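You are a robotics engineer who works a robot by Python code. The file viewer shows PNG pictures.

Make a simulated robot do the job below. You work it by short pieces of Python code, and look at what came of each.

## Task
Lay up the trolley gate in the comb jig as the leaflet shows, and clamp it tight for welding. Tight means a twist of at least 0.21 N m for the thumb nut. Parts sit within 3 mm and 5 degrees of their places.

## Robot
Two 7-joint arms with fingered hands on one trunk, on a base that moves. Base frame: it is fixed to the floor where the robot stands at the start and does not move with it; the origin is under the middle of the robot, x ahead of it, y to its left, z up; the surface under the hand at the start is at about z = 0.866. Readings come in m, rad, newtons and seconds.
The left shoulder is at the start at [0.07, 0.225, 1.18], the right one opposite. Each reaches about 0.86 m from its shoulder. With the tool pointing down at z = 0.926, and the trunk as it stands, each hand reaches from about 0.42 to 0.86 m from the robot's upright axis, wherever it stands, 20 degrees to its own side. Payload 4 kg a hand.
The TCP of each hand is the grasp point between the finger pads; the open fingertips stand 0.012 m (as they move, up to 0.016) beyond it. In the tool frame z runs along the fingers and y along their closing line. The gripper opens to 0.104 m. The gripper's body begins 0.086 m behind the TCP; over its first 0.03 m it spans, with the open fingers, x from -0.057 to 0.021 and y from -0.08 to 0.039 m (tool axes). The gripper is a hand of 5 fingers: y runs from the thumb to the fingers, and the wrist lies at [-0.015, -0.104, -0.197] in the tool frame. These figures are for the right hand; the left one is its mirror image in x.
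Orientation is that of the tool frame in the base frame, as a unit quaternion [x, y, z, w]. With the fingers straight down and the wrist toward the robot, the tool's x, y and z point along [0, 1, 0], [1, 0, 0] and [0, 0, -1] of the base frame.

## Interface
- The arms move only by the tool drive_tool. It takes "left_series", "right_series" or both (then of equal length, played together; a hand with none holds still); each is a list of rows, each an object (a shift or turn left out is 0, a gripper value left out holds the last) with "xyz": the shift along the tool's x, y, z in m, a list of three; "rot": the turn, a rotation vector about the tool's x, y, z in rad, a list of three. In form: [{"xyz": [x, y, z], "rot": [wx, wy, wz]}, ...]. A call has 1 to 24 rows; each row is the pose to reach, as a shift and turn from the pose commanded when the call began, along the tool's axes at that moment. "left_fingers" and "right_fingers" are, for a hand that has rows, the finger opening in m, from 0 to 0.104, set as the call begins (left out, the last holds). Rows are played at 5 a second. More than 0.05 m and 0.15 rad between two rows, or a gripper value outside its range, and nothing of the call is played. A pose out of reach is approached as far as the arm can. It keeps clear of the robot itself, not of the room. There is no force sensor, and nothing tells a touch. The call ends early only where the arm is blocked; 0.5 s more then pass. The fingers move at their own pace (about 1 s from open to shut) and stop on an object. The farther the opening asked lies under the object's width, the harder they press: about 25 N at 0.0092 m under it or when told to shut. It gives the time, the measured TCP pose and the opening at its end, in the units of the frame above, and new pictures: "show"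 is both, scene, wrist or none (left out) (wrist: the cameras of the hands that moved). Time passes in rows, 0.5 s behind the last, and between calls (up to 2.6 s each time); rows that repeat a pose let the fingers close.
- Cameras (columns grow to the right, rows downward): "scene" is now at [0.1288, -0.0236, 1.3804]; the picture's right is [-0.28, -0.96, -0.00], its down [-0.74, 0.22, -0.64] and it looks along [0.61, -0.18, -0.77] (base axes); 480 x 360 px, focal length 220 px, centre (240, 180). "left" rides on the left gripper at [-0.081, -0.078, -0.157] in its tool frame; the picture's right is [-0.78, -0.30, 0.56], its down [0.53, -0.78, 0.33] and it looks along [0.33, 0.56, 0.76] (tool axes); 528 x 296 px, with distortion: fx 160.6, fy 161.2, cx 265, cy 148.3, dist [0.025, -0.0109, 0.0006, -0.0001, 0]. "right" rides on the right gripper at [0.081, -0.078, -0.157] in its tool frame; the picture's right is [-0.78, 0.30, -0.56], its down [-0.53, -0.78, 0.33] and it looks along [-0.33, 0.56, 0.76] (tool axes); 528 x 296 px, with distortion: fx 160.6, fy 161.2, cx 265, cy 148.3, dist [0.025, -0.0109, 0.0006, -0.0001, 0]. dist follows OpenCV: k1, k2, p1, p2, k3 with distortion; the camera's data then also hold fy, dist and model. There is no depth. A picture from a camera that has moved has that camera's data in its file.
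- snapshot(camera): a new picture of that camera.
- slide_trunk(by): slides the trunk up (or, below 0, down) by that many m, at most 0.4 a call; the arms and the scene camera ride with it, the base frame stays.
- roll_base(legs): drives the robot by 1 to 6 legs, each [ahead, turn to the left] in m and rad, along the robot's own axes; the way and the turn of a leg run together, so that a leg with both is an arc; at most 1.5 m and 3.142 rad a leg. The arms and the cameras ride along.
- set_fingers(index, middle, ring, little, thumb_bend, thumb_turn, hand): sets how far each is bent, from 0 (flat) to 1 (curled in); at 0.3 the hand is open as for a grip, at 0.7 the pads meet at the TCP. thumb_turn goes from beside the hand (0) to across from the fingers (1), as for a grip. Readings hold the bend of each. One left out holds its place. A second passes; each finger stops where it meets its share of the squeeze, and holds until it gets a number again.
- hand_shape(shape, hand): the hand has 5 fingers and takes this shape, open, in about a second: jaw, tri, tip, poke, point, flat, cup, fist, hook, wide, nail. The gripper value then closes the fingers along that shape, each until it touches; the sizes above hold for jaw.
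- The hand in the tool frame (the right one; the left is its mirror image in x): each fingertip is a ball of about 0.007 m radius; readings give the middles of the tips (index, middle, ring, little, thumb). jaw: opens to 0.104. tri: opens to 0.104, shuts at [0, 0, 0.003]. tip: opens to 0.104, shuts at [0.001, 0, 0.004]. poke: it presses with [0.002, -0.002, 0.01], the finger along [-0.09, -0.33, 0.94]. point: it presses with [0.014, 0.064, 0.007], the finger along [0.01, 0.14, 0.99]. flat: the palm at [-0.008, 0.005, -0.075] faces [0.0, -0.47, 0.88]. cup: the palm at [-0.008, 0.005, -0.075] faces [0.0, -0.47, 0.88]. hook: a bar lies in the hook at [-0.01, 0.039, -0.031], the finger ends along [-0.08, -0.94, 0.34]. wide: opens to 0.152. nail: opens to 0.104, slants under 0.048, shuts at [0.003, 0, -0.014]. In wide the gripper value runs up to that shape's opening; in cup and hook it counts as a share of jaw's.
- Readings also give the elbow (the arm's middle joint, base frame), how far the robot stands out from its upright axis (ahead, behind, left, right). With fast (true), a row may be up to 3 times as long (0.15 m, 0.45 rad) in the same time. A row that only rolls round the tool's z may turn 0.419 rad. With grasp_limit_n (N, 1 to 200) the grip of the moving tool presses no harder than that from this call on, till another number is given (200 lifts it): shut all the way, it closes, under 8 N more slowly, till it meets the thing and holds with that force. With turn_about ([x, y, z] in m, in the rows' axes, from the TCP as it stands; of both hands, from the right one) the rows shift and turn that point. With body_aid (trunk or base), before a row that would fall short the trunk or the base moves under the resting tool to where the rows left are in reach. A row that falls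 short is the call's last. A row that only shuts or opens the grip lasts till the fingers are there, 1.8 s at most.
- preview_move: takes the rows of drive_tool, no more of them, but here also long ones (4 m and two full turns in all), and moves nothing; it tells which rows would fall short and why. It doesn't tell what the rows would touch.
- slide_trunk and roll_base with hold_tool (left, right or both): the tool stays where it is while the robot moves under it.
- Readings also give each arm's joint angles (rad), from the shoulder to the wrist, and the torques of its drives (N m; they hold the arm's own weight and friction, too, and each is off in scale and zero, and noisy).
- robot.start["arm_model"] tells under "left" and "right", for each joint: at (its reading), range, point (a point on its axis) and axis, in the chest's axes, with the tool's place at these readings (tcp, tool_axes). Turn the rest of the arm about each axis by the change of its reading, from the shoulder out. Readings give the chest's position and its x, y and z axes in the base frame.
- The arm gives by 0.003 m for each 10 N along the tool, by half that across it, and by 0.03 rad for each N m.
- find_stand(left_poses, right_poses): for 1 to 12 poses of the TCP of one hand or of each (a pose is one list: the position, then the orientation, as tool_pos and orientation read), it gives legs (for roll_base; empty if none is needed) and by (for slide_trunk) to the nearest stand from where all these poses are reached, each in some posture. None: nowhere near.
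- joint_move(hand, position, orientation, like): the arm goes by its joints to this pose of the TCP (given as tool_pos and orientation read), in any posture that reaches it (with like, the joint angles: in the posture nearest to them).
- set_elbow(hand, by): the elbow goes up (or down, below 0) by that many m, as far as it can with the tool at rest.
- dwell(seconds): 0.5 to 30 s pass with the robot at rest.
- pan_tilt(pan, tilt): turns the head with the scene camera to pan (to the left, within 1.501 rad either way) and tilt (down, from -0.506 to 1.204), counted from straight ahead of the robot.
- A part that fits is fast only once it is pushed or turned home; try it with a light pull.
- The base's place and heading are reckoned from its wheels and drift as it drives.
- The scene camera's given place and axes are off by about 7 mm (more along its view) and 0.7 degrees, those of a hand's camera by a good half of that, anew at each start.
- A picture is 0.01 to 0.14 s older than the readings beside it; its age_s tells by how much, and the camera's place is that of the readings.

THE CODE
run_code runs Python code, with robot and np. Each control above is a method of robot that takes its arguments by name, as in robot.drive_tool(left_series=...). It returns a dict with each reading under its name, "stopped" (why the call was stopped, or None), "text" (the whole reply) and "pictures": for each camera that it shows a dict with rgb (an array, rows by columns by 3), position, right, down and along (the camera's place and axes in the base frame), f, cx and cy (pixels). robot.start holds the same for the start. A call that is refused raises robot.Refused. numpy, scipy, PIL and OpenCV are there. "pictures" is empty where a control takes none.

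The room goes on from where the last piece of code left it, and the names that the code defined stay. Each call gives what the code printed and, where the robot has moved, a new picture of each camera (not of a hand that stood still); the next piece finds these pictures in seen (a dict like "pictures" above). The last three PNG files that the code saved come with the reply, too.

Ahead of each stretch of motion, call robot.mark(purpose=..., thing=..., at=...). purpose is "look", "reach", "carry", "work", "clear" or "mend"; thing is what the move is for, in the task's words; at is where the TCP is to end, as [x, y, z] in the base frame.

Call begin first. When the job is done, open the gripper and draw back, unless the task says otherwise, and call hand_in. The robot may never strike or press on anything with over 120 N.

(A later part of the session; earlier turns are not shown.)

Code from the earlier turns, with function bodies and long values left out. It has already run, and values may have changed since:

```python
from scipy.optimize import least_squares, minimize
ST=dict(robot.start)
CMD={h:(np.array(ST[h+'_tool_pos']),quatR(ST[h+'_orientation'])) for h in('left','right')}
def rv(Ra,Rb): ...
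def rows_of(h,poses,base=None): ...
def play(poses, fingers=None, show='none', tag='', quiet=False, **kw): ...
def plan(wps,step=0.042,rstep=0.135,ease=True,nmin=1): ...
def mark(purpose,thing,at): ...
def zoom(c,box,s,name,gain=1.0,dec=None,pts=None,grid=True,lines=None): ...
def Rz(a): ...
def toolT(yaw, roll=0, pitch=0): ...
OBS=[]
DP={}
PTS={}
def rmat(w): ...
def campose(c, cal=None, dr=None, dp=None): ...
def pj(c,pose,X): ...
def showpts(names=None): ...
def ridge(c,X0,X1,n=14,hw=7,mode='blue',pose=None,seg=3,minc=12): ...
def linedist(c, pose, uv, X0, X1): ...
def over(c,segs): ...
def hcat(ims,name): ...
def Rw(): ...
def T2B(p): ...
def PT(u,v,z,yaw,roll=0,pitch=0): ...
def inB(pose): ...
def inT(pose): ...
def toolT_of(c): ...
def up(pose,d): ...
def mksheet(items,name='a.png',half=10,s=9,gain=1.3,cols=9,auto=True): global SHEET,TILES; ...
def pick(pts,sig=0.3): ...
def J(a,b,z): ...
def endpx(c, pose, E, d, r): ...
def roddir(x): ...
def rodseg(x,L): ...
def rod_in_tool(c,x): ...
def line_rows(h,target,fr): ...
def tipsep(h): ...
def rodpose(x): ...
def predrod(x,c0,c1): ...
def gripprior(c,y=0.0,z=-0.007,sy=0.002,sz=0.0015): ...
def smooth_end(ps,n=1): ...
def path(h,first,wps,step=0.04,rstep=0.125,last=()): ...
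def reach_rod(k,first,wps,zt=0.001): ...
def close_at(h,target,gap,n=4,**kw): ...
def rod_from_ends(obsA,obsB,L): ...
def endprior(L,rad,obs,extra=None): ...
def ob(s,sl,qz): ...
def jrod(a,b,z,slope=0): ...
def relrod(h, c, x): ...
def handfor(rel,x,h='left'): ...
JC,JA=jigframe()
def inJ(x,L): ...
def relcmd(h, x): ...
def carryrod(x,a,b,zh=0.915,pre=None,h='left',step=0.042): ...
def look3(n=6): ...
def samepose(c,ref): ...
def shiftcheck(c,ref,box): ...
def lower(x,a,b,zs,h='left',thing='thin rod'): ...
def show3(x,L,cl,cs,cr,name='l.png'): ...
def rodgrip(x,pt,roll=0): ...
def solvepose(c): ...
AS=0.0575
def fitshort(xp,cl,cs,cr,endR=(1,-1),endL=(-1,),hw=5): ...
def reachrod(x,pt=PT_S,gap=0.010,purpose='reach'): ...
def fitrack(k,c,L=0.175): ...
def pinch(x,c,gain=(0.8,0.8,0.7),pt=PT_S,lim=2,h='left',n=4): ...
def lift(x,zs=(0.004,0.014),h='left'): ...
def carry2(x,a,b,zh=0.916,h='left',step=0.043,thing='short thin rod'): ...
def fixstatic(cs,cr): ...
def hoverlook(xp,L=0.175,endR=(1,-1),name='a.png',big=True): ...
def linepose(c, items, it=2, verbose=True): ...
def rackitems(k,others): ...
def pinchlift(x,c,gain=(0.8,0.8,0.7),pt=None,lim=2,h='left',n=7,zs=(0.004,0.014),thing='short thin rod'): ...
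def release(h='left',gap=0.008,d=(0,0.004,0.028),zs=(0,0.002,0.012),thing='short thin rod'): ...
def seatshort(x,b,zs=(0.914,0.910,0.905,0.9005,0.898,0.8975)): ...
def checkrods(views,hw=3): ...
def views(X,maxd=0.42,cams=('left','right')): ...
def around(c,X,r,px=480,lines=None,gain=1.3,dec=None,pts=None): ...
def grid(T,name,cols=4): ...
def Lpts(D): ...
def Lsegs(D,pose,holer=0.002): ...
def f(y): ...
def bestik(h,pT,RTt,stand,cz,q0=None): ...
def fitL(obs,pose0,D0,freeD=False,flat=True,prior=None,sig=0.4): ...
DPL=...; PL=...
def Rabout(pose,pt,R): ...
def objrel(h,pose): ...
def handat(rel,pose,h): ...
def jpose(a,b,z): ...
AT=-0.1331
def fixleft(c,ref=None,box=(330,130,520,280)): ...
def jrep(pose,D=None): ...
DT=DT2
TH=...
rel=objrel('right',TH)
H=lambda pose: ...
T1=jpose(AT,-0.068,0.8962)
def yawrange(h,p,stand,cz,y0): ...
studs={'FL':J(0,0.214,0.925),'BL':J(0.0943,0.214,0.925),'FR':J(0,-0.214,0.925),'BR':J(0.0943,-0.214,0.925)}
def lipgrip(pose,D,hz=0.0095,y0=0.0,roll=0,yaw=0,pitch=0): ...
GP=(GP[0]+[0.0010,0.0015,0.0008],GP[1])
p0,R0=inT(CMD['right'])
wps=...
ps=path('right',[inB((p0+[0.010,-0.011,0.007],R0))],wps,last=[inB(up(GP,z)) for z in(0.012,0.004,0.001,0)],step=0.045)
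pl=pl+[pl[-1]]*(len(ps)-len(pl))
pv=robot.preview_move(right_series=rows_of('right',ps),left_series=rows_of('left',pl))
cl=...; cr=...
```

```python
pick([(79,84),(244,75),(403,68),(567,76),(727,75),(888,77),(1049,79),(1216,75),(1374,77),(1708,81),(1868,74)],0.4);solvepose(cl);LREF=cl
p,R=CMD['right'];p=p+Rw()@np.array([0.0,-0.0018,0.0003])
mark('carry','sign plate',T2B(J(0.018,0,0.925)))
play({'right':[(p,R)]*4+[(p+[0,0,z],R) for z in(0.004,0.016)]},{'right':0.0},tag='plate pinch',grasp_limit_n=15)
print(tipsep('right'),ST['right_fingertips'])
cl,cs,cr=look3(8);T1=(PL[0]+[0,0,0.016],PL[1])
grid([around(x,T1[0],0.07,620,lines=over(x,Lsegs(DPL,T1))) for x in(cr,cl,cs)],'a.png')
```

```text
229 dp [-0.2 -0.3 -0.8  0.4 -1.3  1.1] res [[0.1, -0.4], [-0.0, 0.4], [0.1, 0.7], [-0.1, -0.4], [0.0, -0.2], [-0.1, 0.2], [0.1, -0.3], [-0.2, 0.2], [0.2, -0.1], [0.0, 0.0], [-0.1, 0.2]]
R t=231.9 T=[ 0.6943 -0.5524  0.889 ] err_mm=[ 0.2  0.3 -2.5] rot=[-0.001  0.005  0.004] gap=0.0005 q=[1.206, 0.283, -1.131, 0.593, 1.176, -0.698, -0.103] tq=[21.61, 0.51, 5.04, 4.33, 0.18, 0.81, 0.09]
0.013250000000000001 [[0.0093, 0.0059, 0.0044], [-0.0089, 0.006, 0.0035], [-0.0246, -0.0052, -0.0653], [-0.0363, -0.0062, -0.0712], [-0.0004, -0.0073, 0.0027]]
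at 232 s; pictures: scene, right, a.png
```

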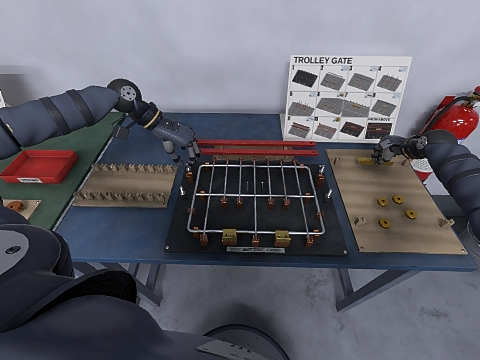

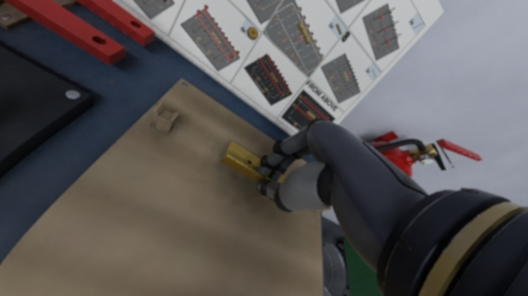

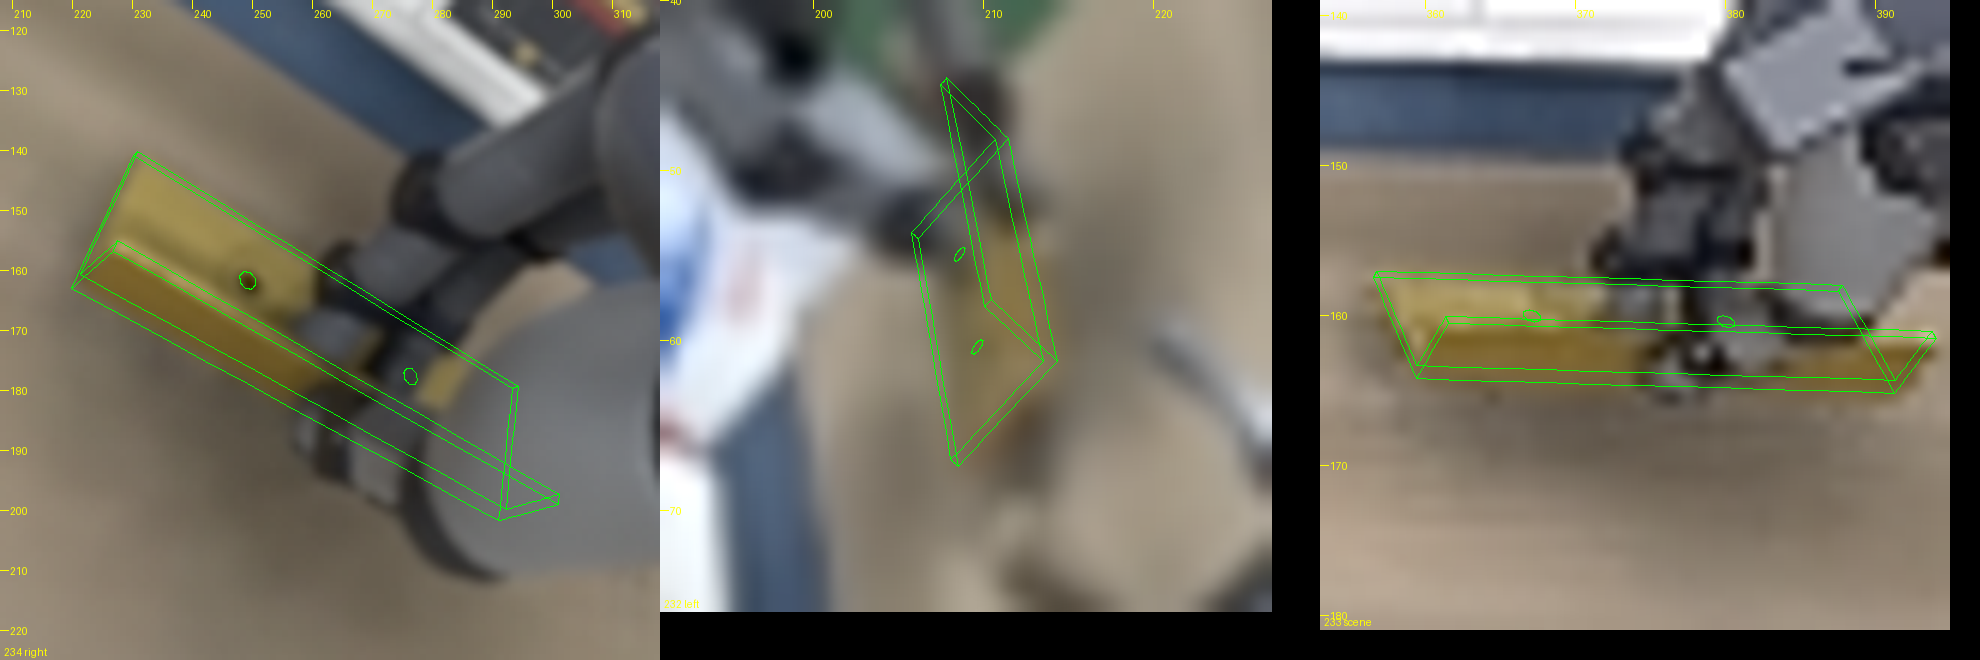

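```python
AP=0.0366
TH=(PL[0]+[0,0,0.0152],PL[1]);rel=objrel('right',TH);H=lambda pose:handat(rel,pose,'right')
first=[H((TH[0]+[0,0,0.014],TH[1])),H((TH[0]+[-0.004,0.005,0.040],TH[1]))]
wps=[H((np.array([0.69,-0.51,0.945]),Rz(JA))),H((np.array([0.615,-0.28,0.947]),Rz(JA))),H(jpose(AP+0.006,-0.035,0.935)),H(jpose(AP,-0.006,0.924))]
ps=path('right',first,wps,step=0.043,last=[H(jpose(AP,-0.001,0.9185)),H(jpose(AP,0,0.916))]);print(len(ps))
pv=robot.preview_move(right_series=rows_of('right',ps));print(pv['text'][:100])
if 'every row is in reach' in pv['text']:
    play({'right':ps},tag='plate hover');print(tipsep('right'),ST['right_fingertips'])
    cl,cs,cr=look3(8);print(fixleft(cl,box=(330,90,500,200)));T1=jpose(AP,0,0.916)
    grid([around(x,T1[0],0.07,620,lines=over(x,Lsegs(DPL,T1))) for x in(cr,cl,cs)],'c.png')
    mksheet([(cr,'sFL stFL stBL t1 t2 t3 t4 sFR pinL hAL hBL stFR sBL')],'b.png',half=9,s=9,cols=12)
    A=zoom(cl,(235,60,290,120),14,None,gain=1.4);B=zoom(cr,(210,130,290,190),14,None,gain=1.6,dec=None);hcat([A,B],'a.png')
```

```text
15
every row is in reach
right fingertips at the last pose, as now bent (base frame): [[0.53, -0.243, 0
R t=235.1 T=[ 0.5583 -0.1401  0.9297] err_mm=[-3.2 -5.  -0.9] rot=[-0.001  0.002 -0.001] gap=0.0005 q=[1.091, 0.031, -1.422, 1.644, 0.386, -1.433, 1.192] tq=[14.67, -2.84, 7.71, 4.76, -0.91, 0.37, 0.14]
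0.013399999999999999 [[0.0077, 0.0062, 0.0041], [-0.0089, 0.006, 0.0035], [-0.0246, -0.0052, -0.0653], [-0.0363, -0.0062, -0.0712], [-0.0004, -0.0073, 0.0027]]
[ 0.6  -0.06]
at 235 s; pictures: scene, right, c.png, b.png, a.png
```

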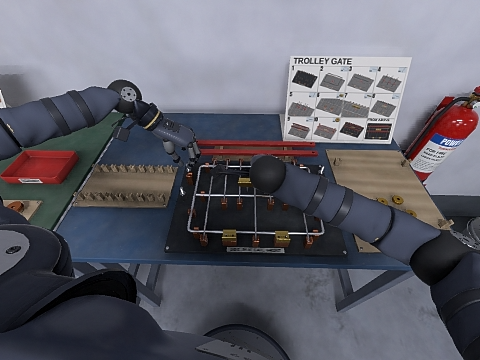

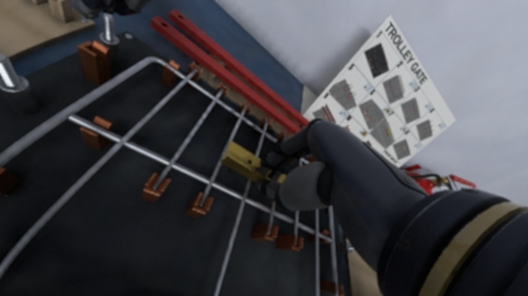

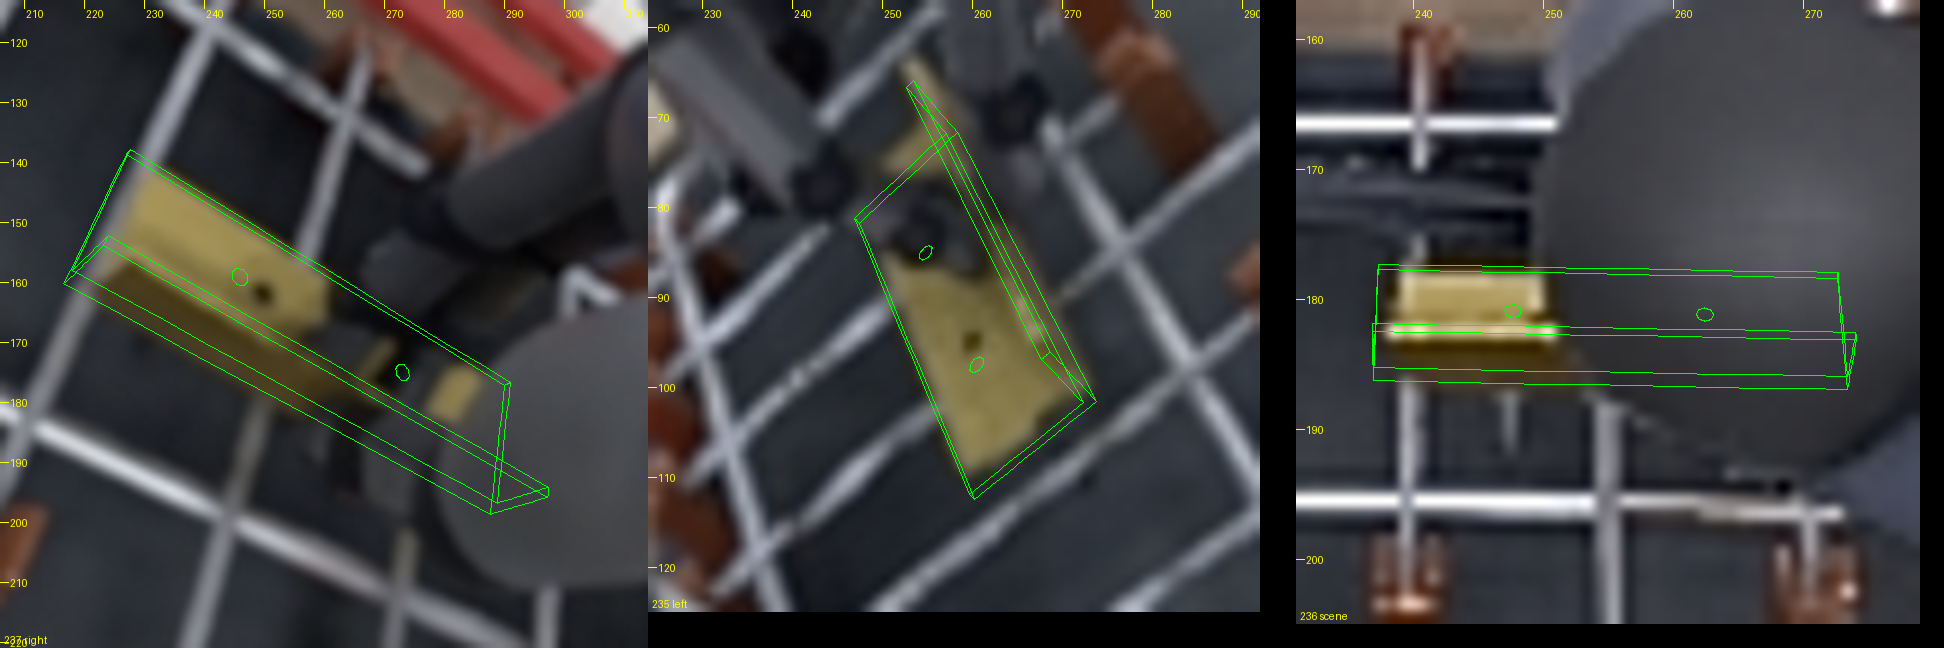

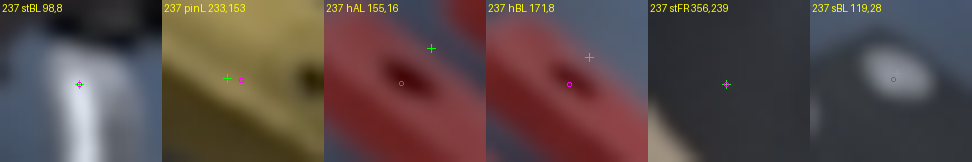

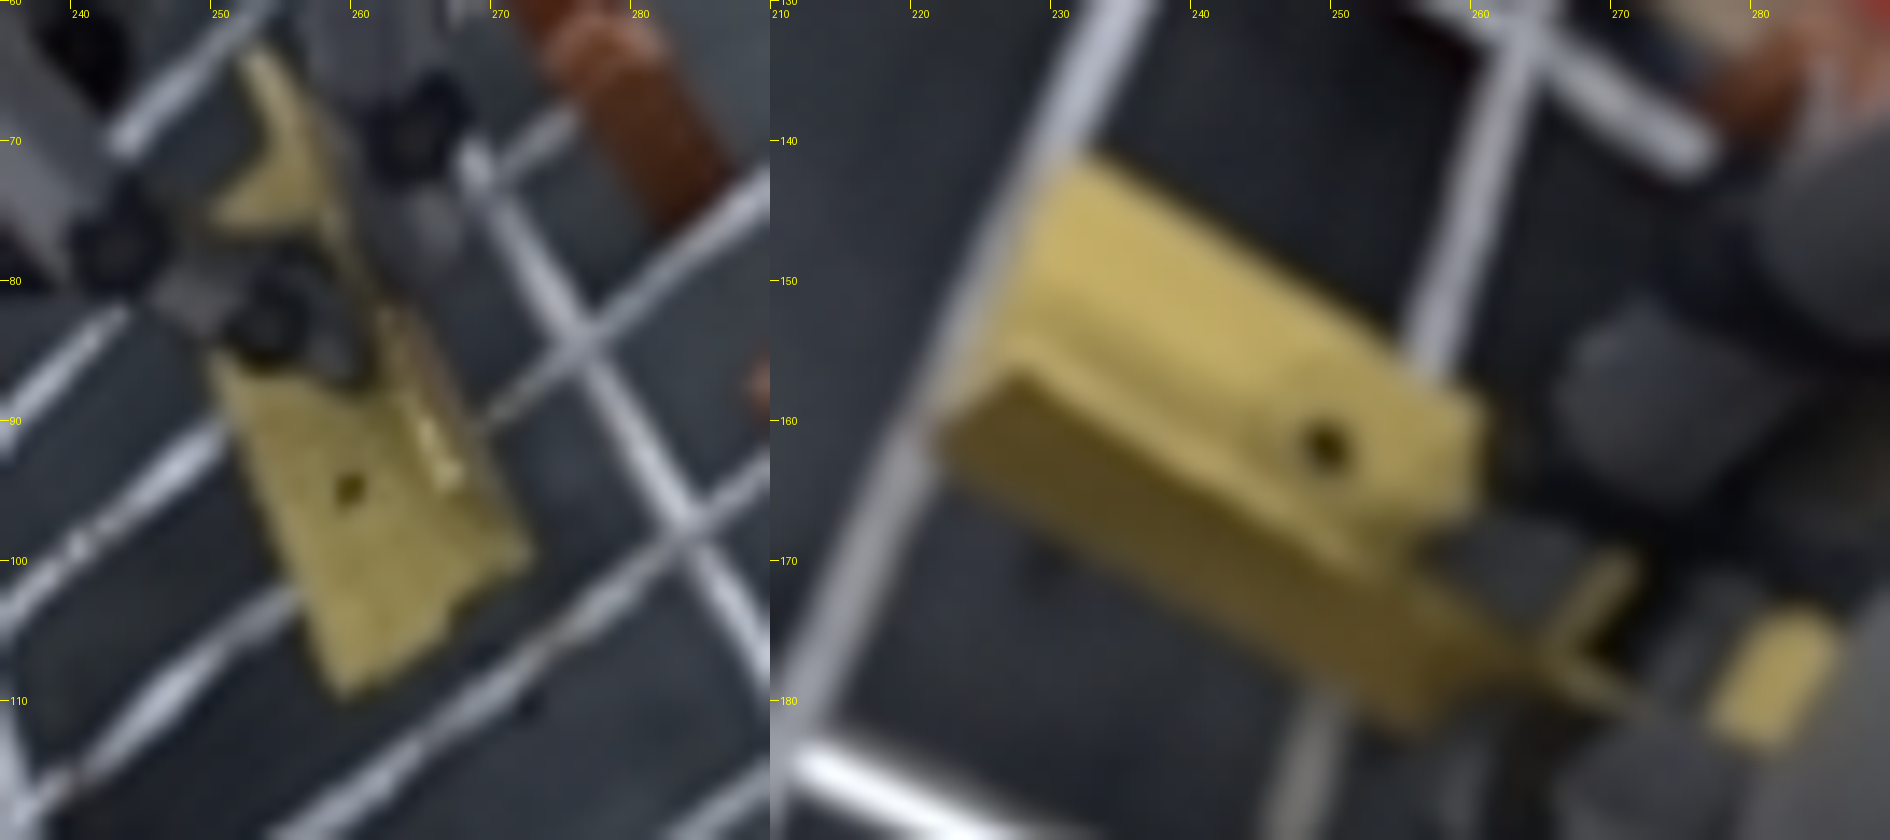

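```python
def jigitems(c,hidden=None):
    it=[]
    for b in(-0.135,0,0.135): it.append((jrod(0,b,0.8962),0.29,0.002,[(-0.11,-0.02),(0.06,0.11)],[]))
    for b in(-0.09,-0.045,0.045,0.09): it.append((jrod(AS,b,0.8962),0.175,0.002,[(-0.045,0.05)],[]))
    it.append((np.r_[J(0,0,0.8912),np.radians(90+JA),0],0.35,0.003,[(-0.125,0.145)],[]))
    return it
def linepose(c,items,it=2,verbose=True,mode='bright',hw=5,pts=True,sp=0.0012,sr=0.003):
    o=[q for q in OBS if q[0]==c['id']] if pts else []
    for k in range(it):
        po=campose(c);D=[];E=[]
        for x,L,rad,segs,ends in items:
            d=roddir(x);P=[]
            for s0,s1 in segs: P+=ridge(c,x[:3]+s0*d,x[:3]+s1*d,n=max(3,int(abs(s1-s0)/0.008)),hw=hw,mode=mode,pose=po,seg=2,minc=20)
            if len(P)>=3:
                uv=np.array([p[0] for p in P]);r=linedist(c,po,uv,x[:3]-0.05*d,x[:3]+0.05*d);m=np.abs(r-np.median(r))<0.7
                if m.sum()>=3 and m.mean()>0.5: D.append((x,uv[m]))
        def f(e_):
            po=campose(c,dp={c['id']:e_})
            r=[linedist(c,po,uv,x[:3]-0.05*roddir(x),x[:3]+0.05*roddir(x))/(0.45*np.sqrt(len(uv)/2)) for x,uv in D]
            r+=[(pj(c,po,PTS[q[1]])[0]-q[2:4])/q[4] for q in o]
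            return np.concatenate(r+[e_[:3]/sp,e_[3:]/sr])
        s=least_squares(f,np.zeros(6),loss='soft_l1',x_scale=0.001);DP[c['id']]=s.x
    po=campose(c)
    if verbose: print(c['id'],'dp',np.round(s.x*1000,1),'lines',[(len(uv),round(float(np.mean(linedist(c,po,uv,x[:3]-0.05*roddir(x),x[:3]+0.05*roddir(x)))),2)) for x,uv in D],'pts',[np.round(pj(c,po,PTS[q[1]])[0]-q[2:4],1).tolist() for q in o])
pick([(408,80),(572,80),(897,72)],0.5);linepose(cr,jigitems(cr))
TH,_=fitL({cl['id']:dict(btL=(259.4,109.9),hL=(259.9,95),fbL=(273.4,100,0.6),tcL=(267.3,94.6,0.6),tcR=(253,63.9,0.6)),cr['id']:dict(btL=(232.4,140.7,0.6),hL=(249.7,162),fbL=(221.1,161.8,0.6),tfL=(227.9,156.3,0.6))},T1,DPL,flat=False,prior=lambda P:rv(Rz(JA),P[1])/0.05)
jrep(TH,DPL);p,R=toolT_of(cr);print('in tool',R.T@(TH[0]-p));print(p,inT(CMD['right'])[0])
grid([around(x,T1[0],0.07,620,lines=over(x,Lsegs(DPL,TH))) for x in(cr,cl,cs)],'c.png')
```

```text
237 dp [ 0.  -0.  -0.2 -0.4  1.5  0.6] lines [(7, -0.1), (13, 0.1), (15, 0.18), (3, 0.16), (11, -0.3), (11, -0.26), (31, -0.14)] pts [[-0.5, -0.1], [-0.0, 0.1], [-0.2, 0.4]]
o [ 577.9 -140.7  916.4] rot deg [-0.53  0.82 -1.74] D [107.8  19.8  13.6   2.    2.2  17.8  44.4] res [-0.3, -0.1, 0.2, 0.4, -0.3, -0.2, 0.0, 0.1, 0.1, -0.1, -0.2, -0.0, 0.1, -0.1, -0.1, 0.5, -0.0, -0.1, -0.1, 0.1, -0.2]
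holes J [array([ 35.4,  16.3, 916.2]), array([ 34.3, -28.1, 916.6])] rot(J) deg [-0.5  0.8 -1.5]
in tool [-0.0005  0.0173  0.0159]
[ 0.5588 -0.1392  0.9301] [ 0.5615 -0.135   0.9306]
at 235 s; pictures: c.png
```

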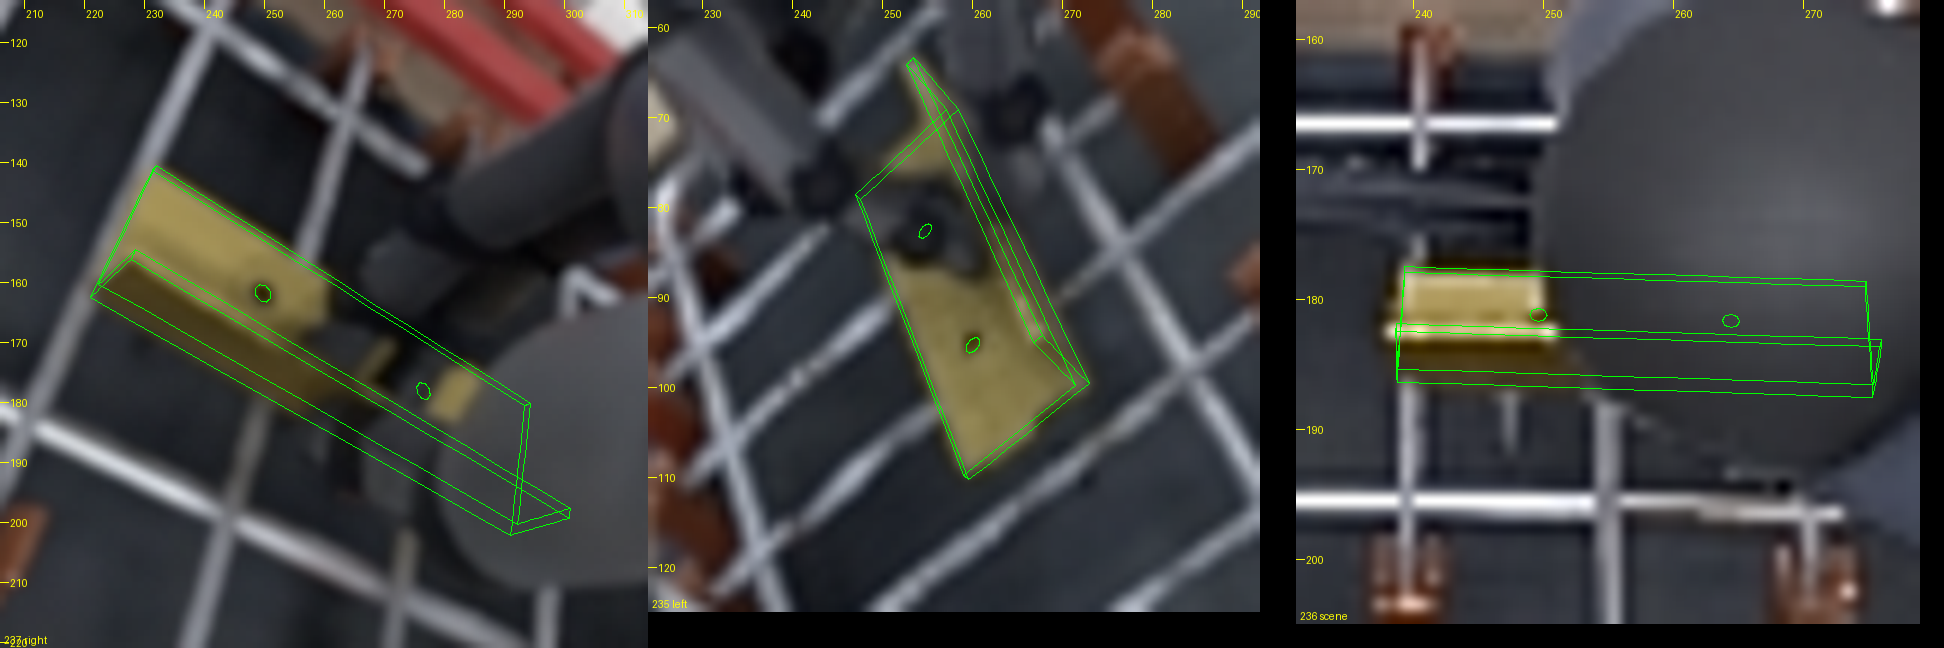

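```python
rel=objrel('right',TH);H=lambda pose:handat(rel,pose,'right')
ps=[H(jpose(AP-0.0008,-0.003,0.9148)),H(jpose(AP-0.0003,-0.001,0.9128)),H(jpose(AP-0.0003,-0.0008,0.912))]
play({'right':ps},tag='plate hover2')
cl,cs,cr=look3(8);print(fixleft(cl,box=(330,90,500,200)));T1=jpose(AP,0,0.912);linepose(cr,jigitems(cr))
grid([around(x,T1[0],0.07,620,lines=over(x,Lsegs(DPL,T1))) for x in(cr,cl,cs)],'c.png')
A=zoom(cl,(235,60,290,120),14,None,gain=1.4);B=zoom(cr,(210,130,290,190),14,None,gain=1.6,dec=None);hcat([A,B],'a.png')
```

```text
R t=236.0 T=[ 0.5605 -0.1339  0.9237] err_mm=[-2.  -3.3 -2.3] rot=[0.001 0.005 0.002] gap=0.0005 q=[1.079, 0.031, -1.428, 1.635, 0.374, -1.388, 1.182] tq=[15.37, -3.46, 7.83, 4.71, -0.78, 0.17, 0.04]
[ 0.41 -0.31]
240 dp [ 0.4  0.   0.4  0.2 -1.4 -0.1] lines [(5, -0.03), (13, 0.19), (16, 0.16), (7, -0.23), (11, -0.11), (33, -0.03)] pts []
at 236 s; pictures: scene, right, c.png, a.png
```

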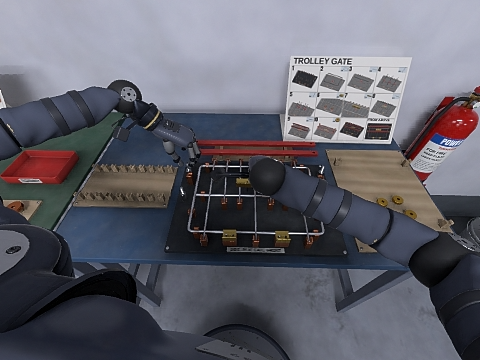

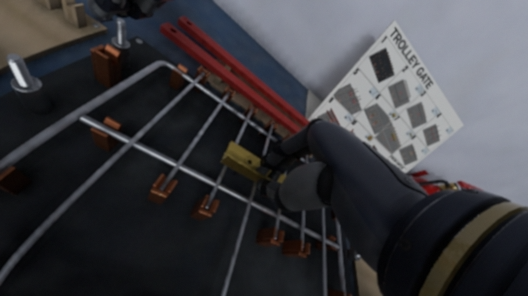

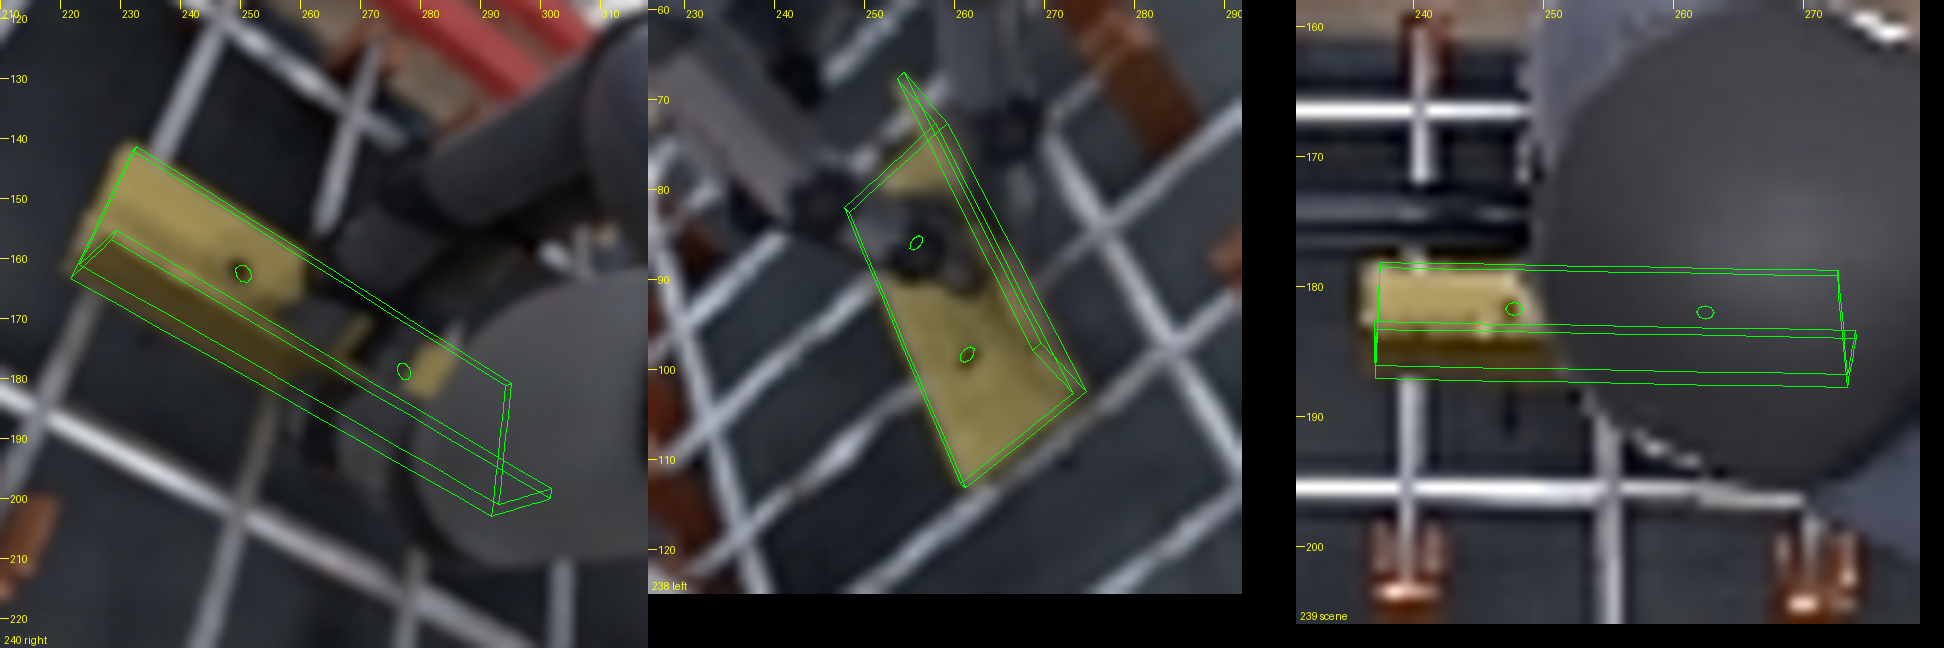

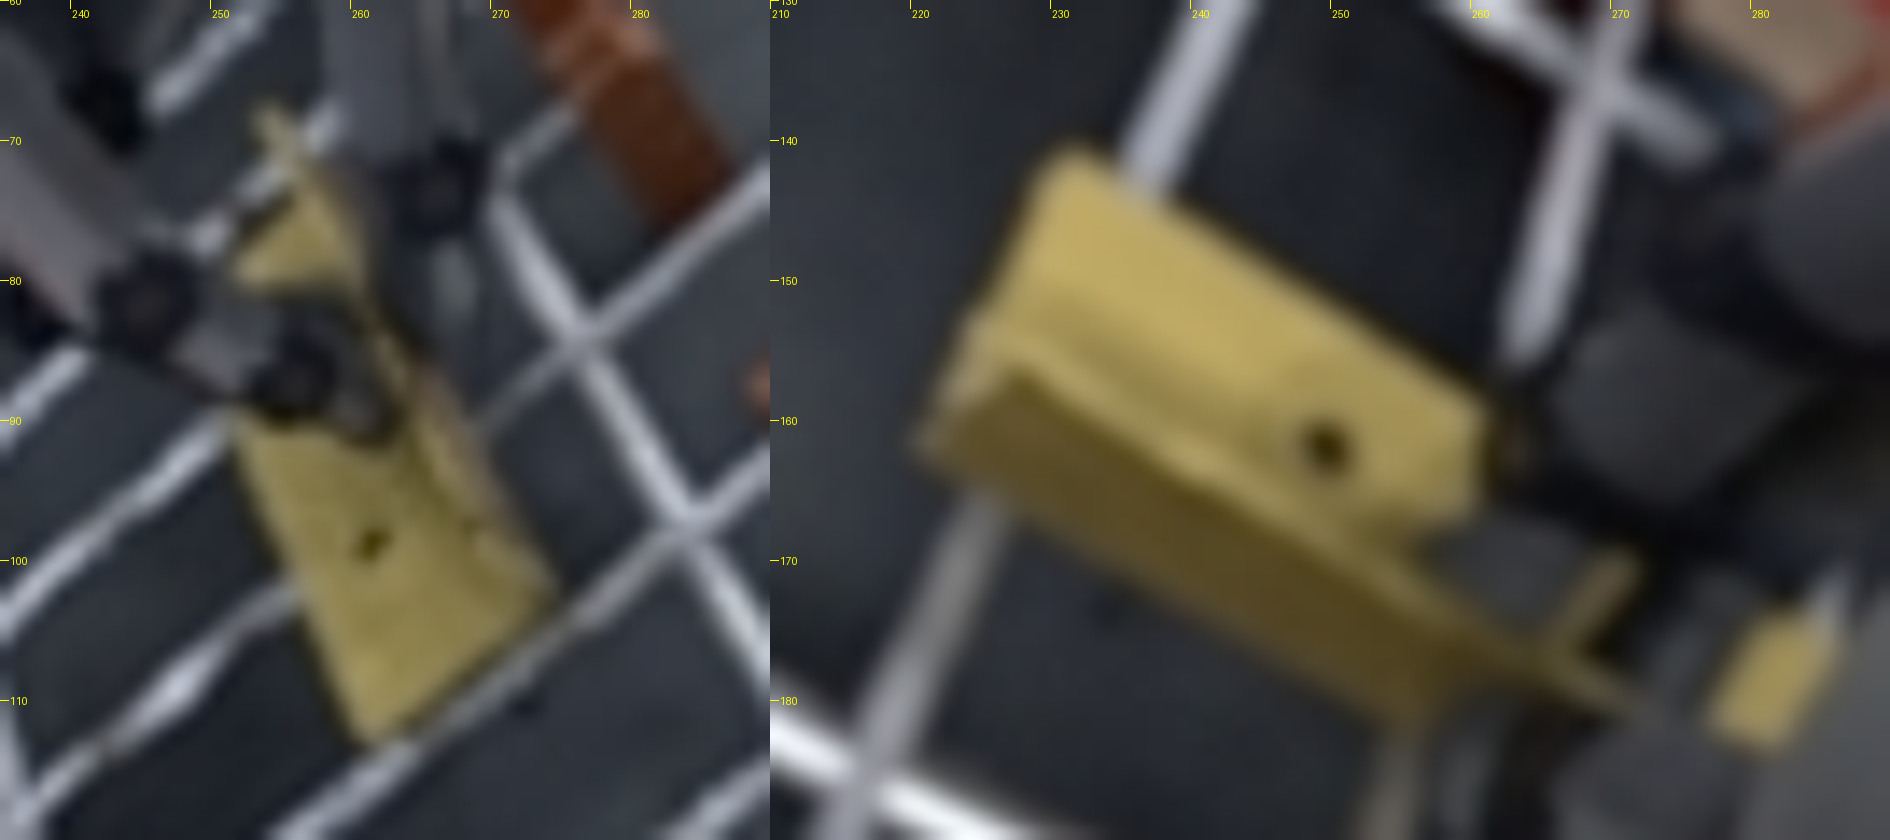

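```python
DPL[0]=0.110
TH,_=fitL({cl['id']:dict(btL=(261.1,113.7),hL=(261.5,98.9),fbL=(275.1,102.7,0.6),tcR=(253.9,67.7,0.6)),cr['id']:dict(btL=(230.7,140,0.6),hL=(249.7,162,0.3),fbL=(219.9,161.9,0.6),tfL=(227.6,156.3,0.6))},T1,DPL,flat=False,prior=lambda P:rv(Rz(JA),P[1])/0.015)
jrep(TH,DPL)
rel=objrel('right',TH);H=lambda pose:handat(rel,pose,'right')
ps=[H(jpose(AP,0.0001,z)) for z in(0.9105,0.908,0.905,0.9025,0.9012)]
play({'right':ps},tag='plate down');print(tipsep('right'))
cl,cs,cr=look3(8);print(fixleft(cl,box=(330,90,500,200)));T1=jpose(AP,0,0.9012);linepose(cr,jigitems(cr))
grid([around(x,T1[0],0.07,620,lines=over(x,Lsegs(DPL,T1))) for x in(cr,cl,cs)],'c.png')
A=zoom(cl,(235,60,290,120),14,None,gain=1.4);B=zoom(cr,(210,130,290,190),14,None,gain=1.6,dec=None);hcat([A,B],'a.png')
```

```text
o [ 579.9 -133.4  911.9] rot deg [0.37 0.16 0.18] D [110.   19.8  13.6   2.    2.2  17.8  44.4] res [-0.0, -0.2, 0.1, -0.0, 0.0, 0.3, 0.0, 0.1, 0.2, 0.2, 0.1, -0.1, 0.1, 0.2, -0.5, -0.3, 0.2, 0.1, 0.2]
holes J [array([ 36.7,  23.6, 912.1]), array([ 37.1, -20.8, 911.8])] rot(J) deg [0.4 0.2 0.4]
R t=237.3 T=[ 0.5605 -0.1328  0.9156] err_mm=[-1.7 -1.2  0.4] rot=[-0.001  0.005  0.001] gap=0.0005 q=[1.065, 0.023, -1.44, 1.614, 0.353, -1.382, 1.19] tq=[14.68, -4.62, 7.6, 5.26, -0.82, 0.73, 0.29]
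0.013399999999999999
[0.3  0.19]
243 dp [ 1.1 -0.3 -0.5  1.1  1.2 -0.4] lines [(5, -0.25), (12, 0.04), (15, 0.16), (3, 0.52), (3, 0.56), (7, -0.34), (11, -0.28), (32, -0.07)] pts []
at 237 s; pictures: scene, right, c.png, a.png
```

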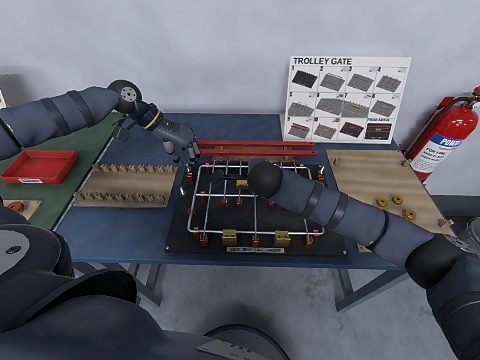

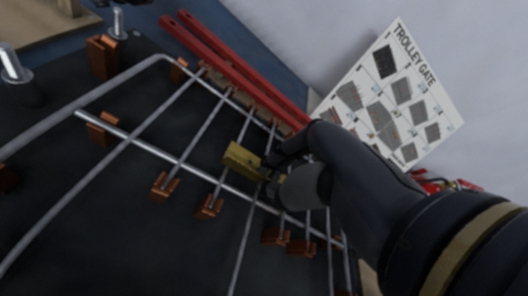

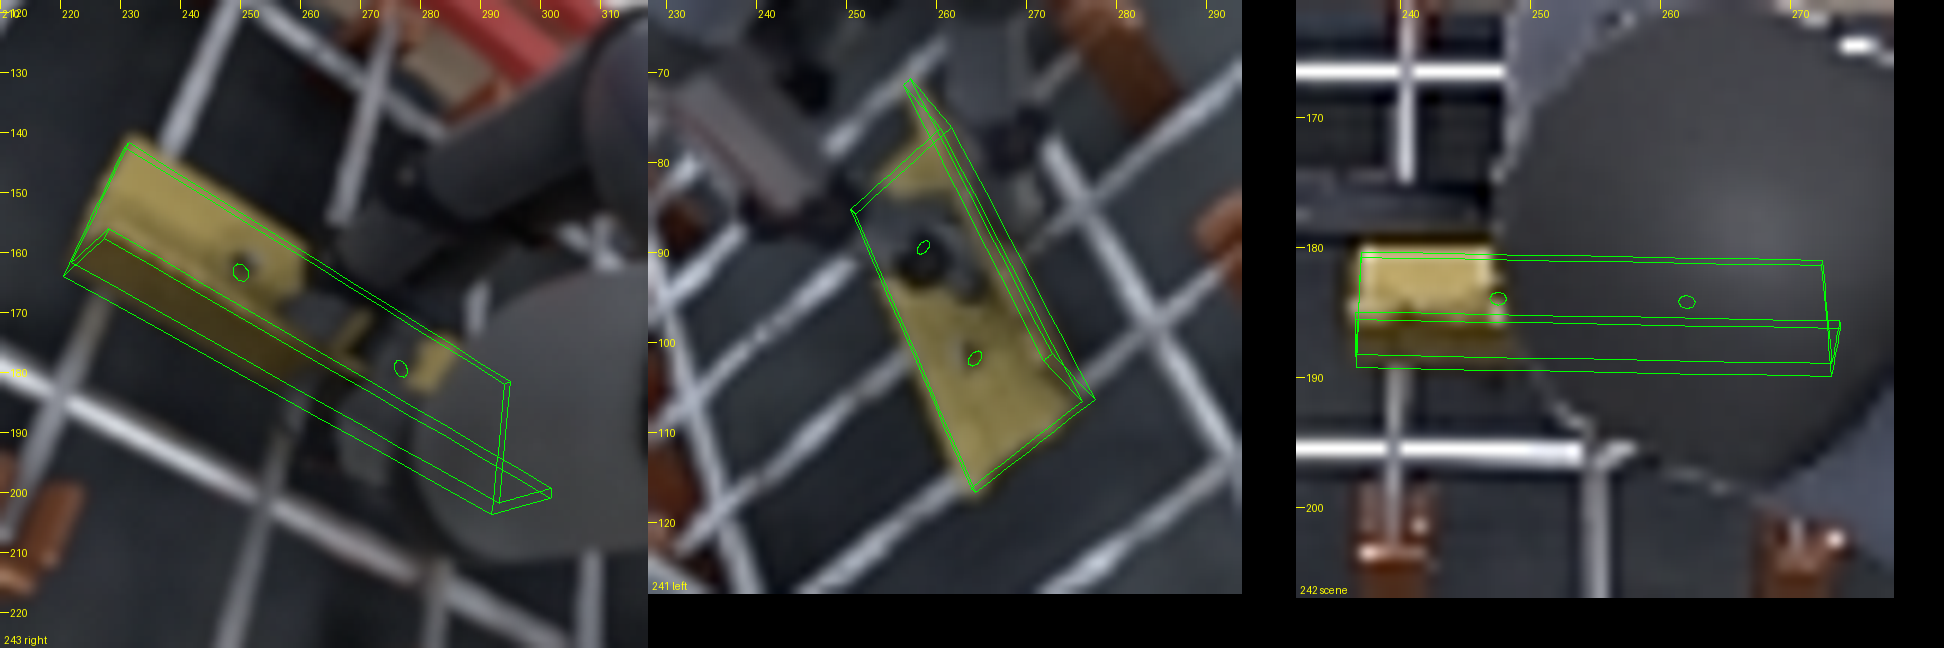

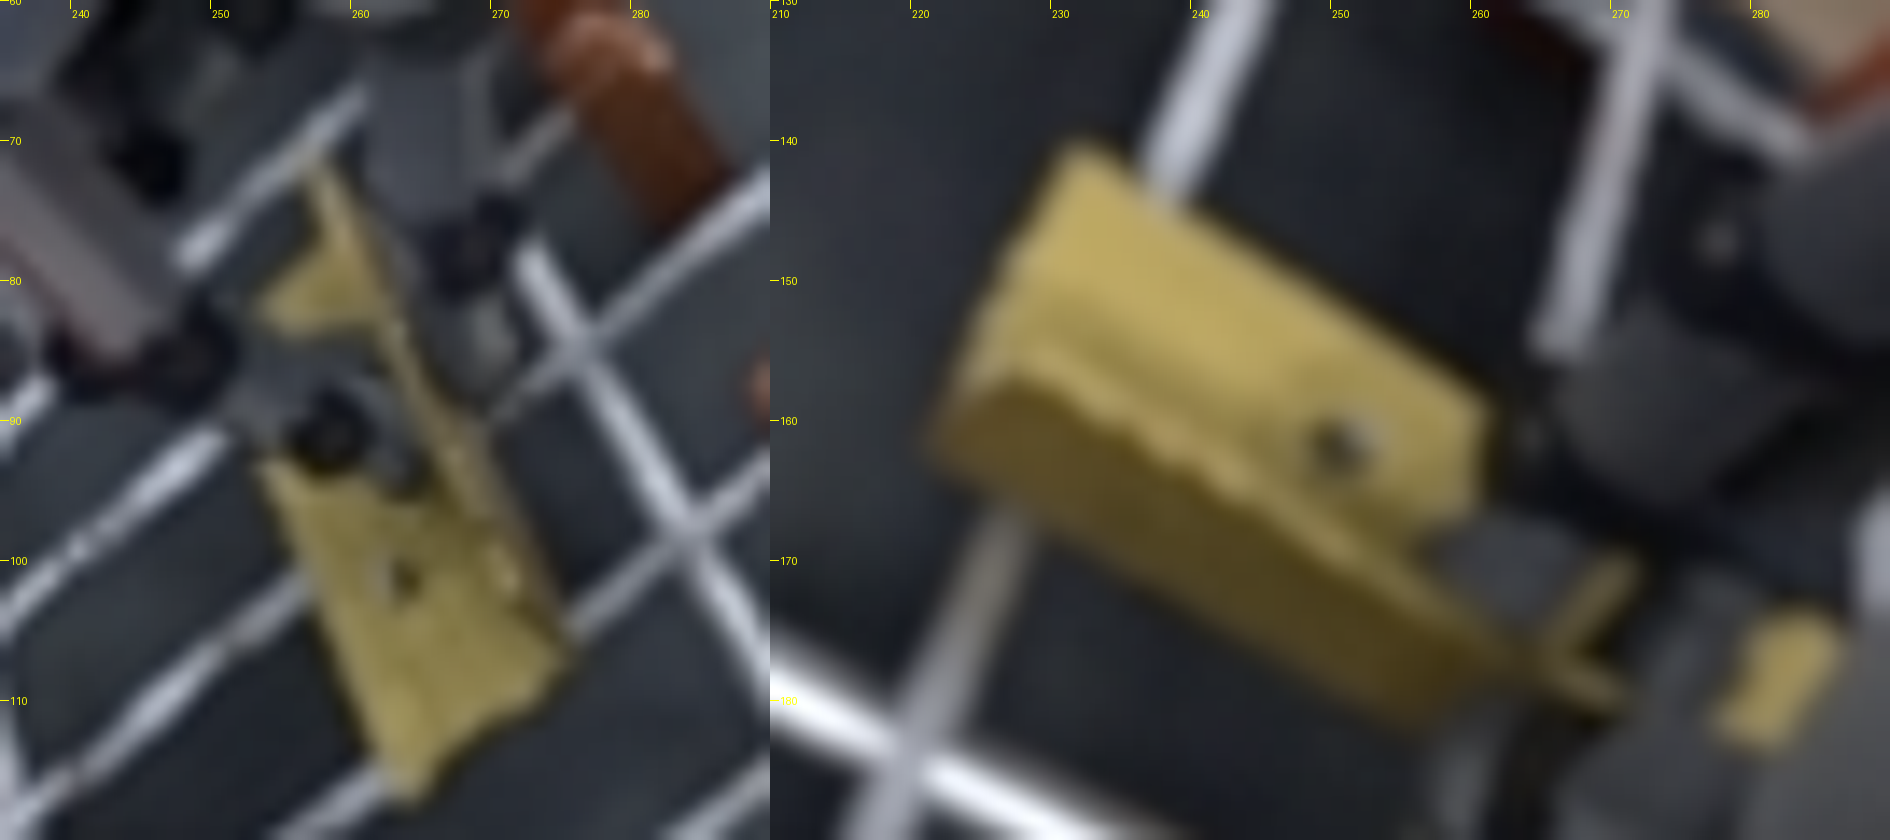

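```python
release('right',gap=0.009,d=(0.0,-0.010,0.036),zs=(0,0.002,0.014),thing='sign plate')
cl,cs,cr=look3(8);print(fixleft(cl,box=(330,90,500,200)));T1=jpose(AP,0,0.9002);linepose(cr,jigitems(cr))
grid([around(x,T1[0],0.07,620,lines=over(x,Lsegs(DPL,T1))) for x in(cr,cl,cs)],'c.png')
A=zoom(cl,(235,60,290,120),14,None,gain=1.4);B=zoom(cr,(200,140,280,200),14,None,gain=1.6,dec=None);hcat([A,B],'a.png')
showpts(['r1n','r1f']);print([(o[0],o[1]) for o in OBS if o[1] in('r1n','r1f')])
```

```text
R t=239.2 T=[ 0.5598 -0.142   0.9497] err_mm=[-2.4 -0.4 -1.5] rot=[0.001 0.006 0.001] gap=0.0062 q=[1.121, 0.047, -1.398, 1.679, 0.417, -1.44, 1.171] tq=[14.19, -2.31, 7.66, 4.23, -0.68, 0.26, 0.1]
[0.28 0.09]
246 dp [ 0.1 -0.5  0.2  0.4  0.1 -1. ] lines [(6, 0.02), (14, 0.07), (16, 0.17), (4, 0.11), (7, -0.18), (11, -0.22), (33, -0.01)] pts []
r1n [395.3 407.2 883.6] [0.7 0.6 0.9]
r1f [815.6 405.1 884. ] [1.6 0.8 1.3]
[(11, 'r1n'), (2, 'r1f'), (8, 'r1f'), (44, 'r1n'), (44, 'r1f'), (69, 'r1n'), (69, 'r1f'), (90, 'r1f'), (102, 'r1n')]
at 239 s; pictures: scene, right, c.png, a.png
```

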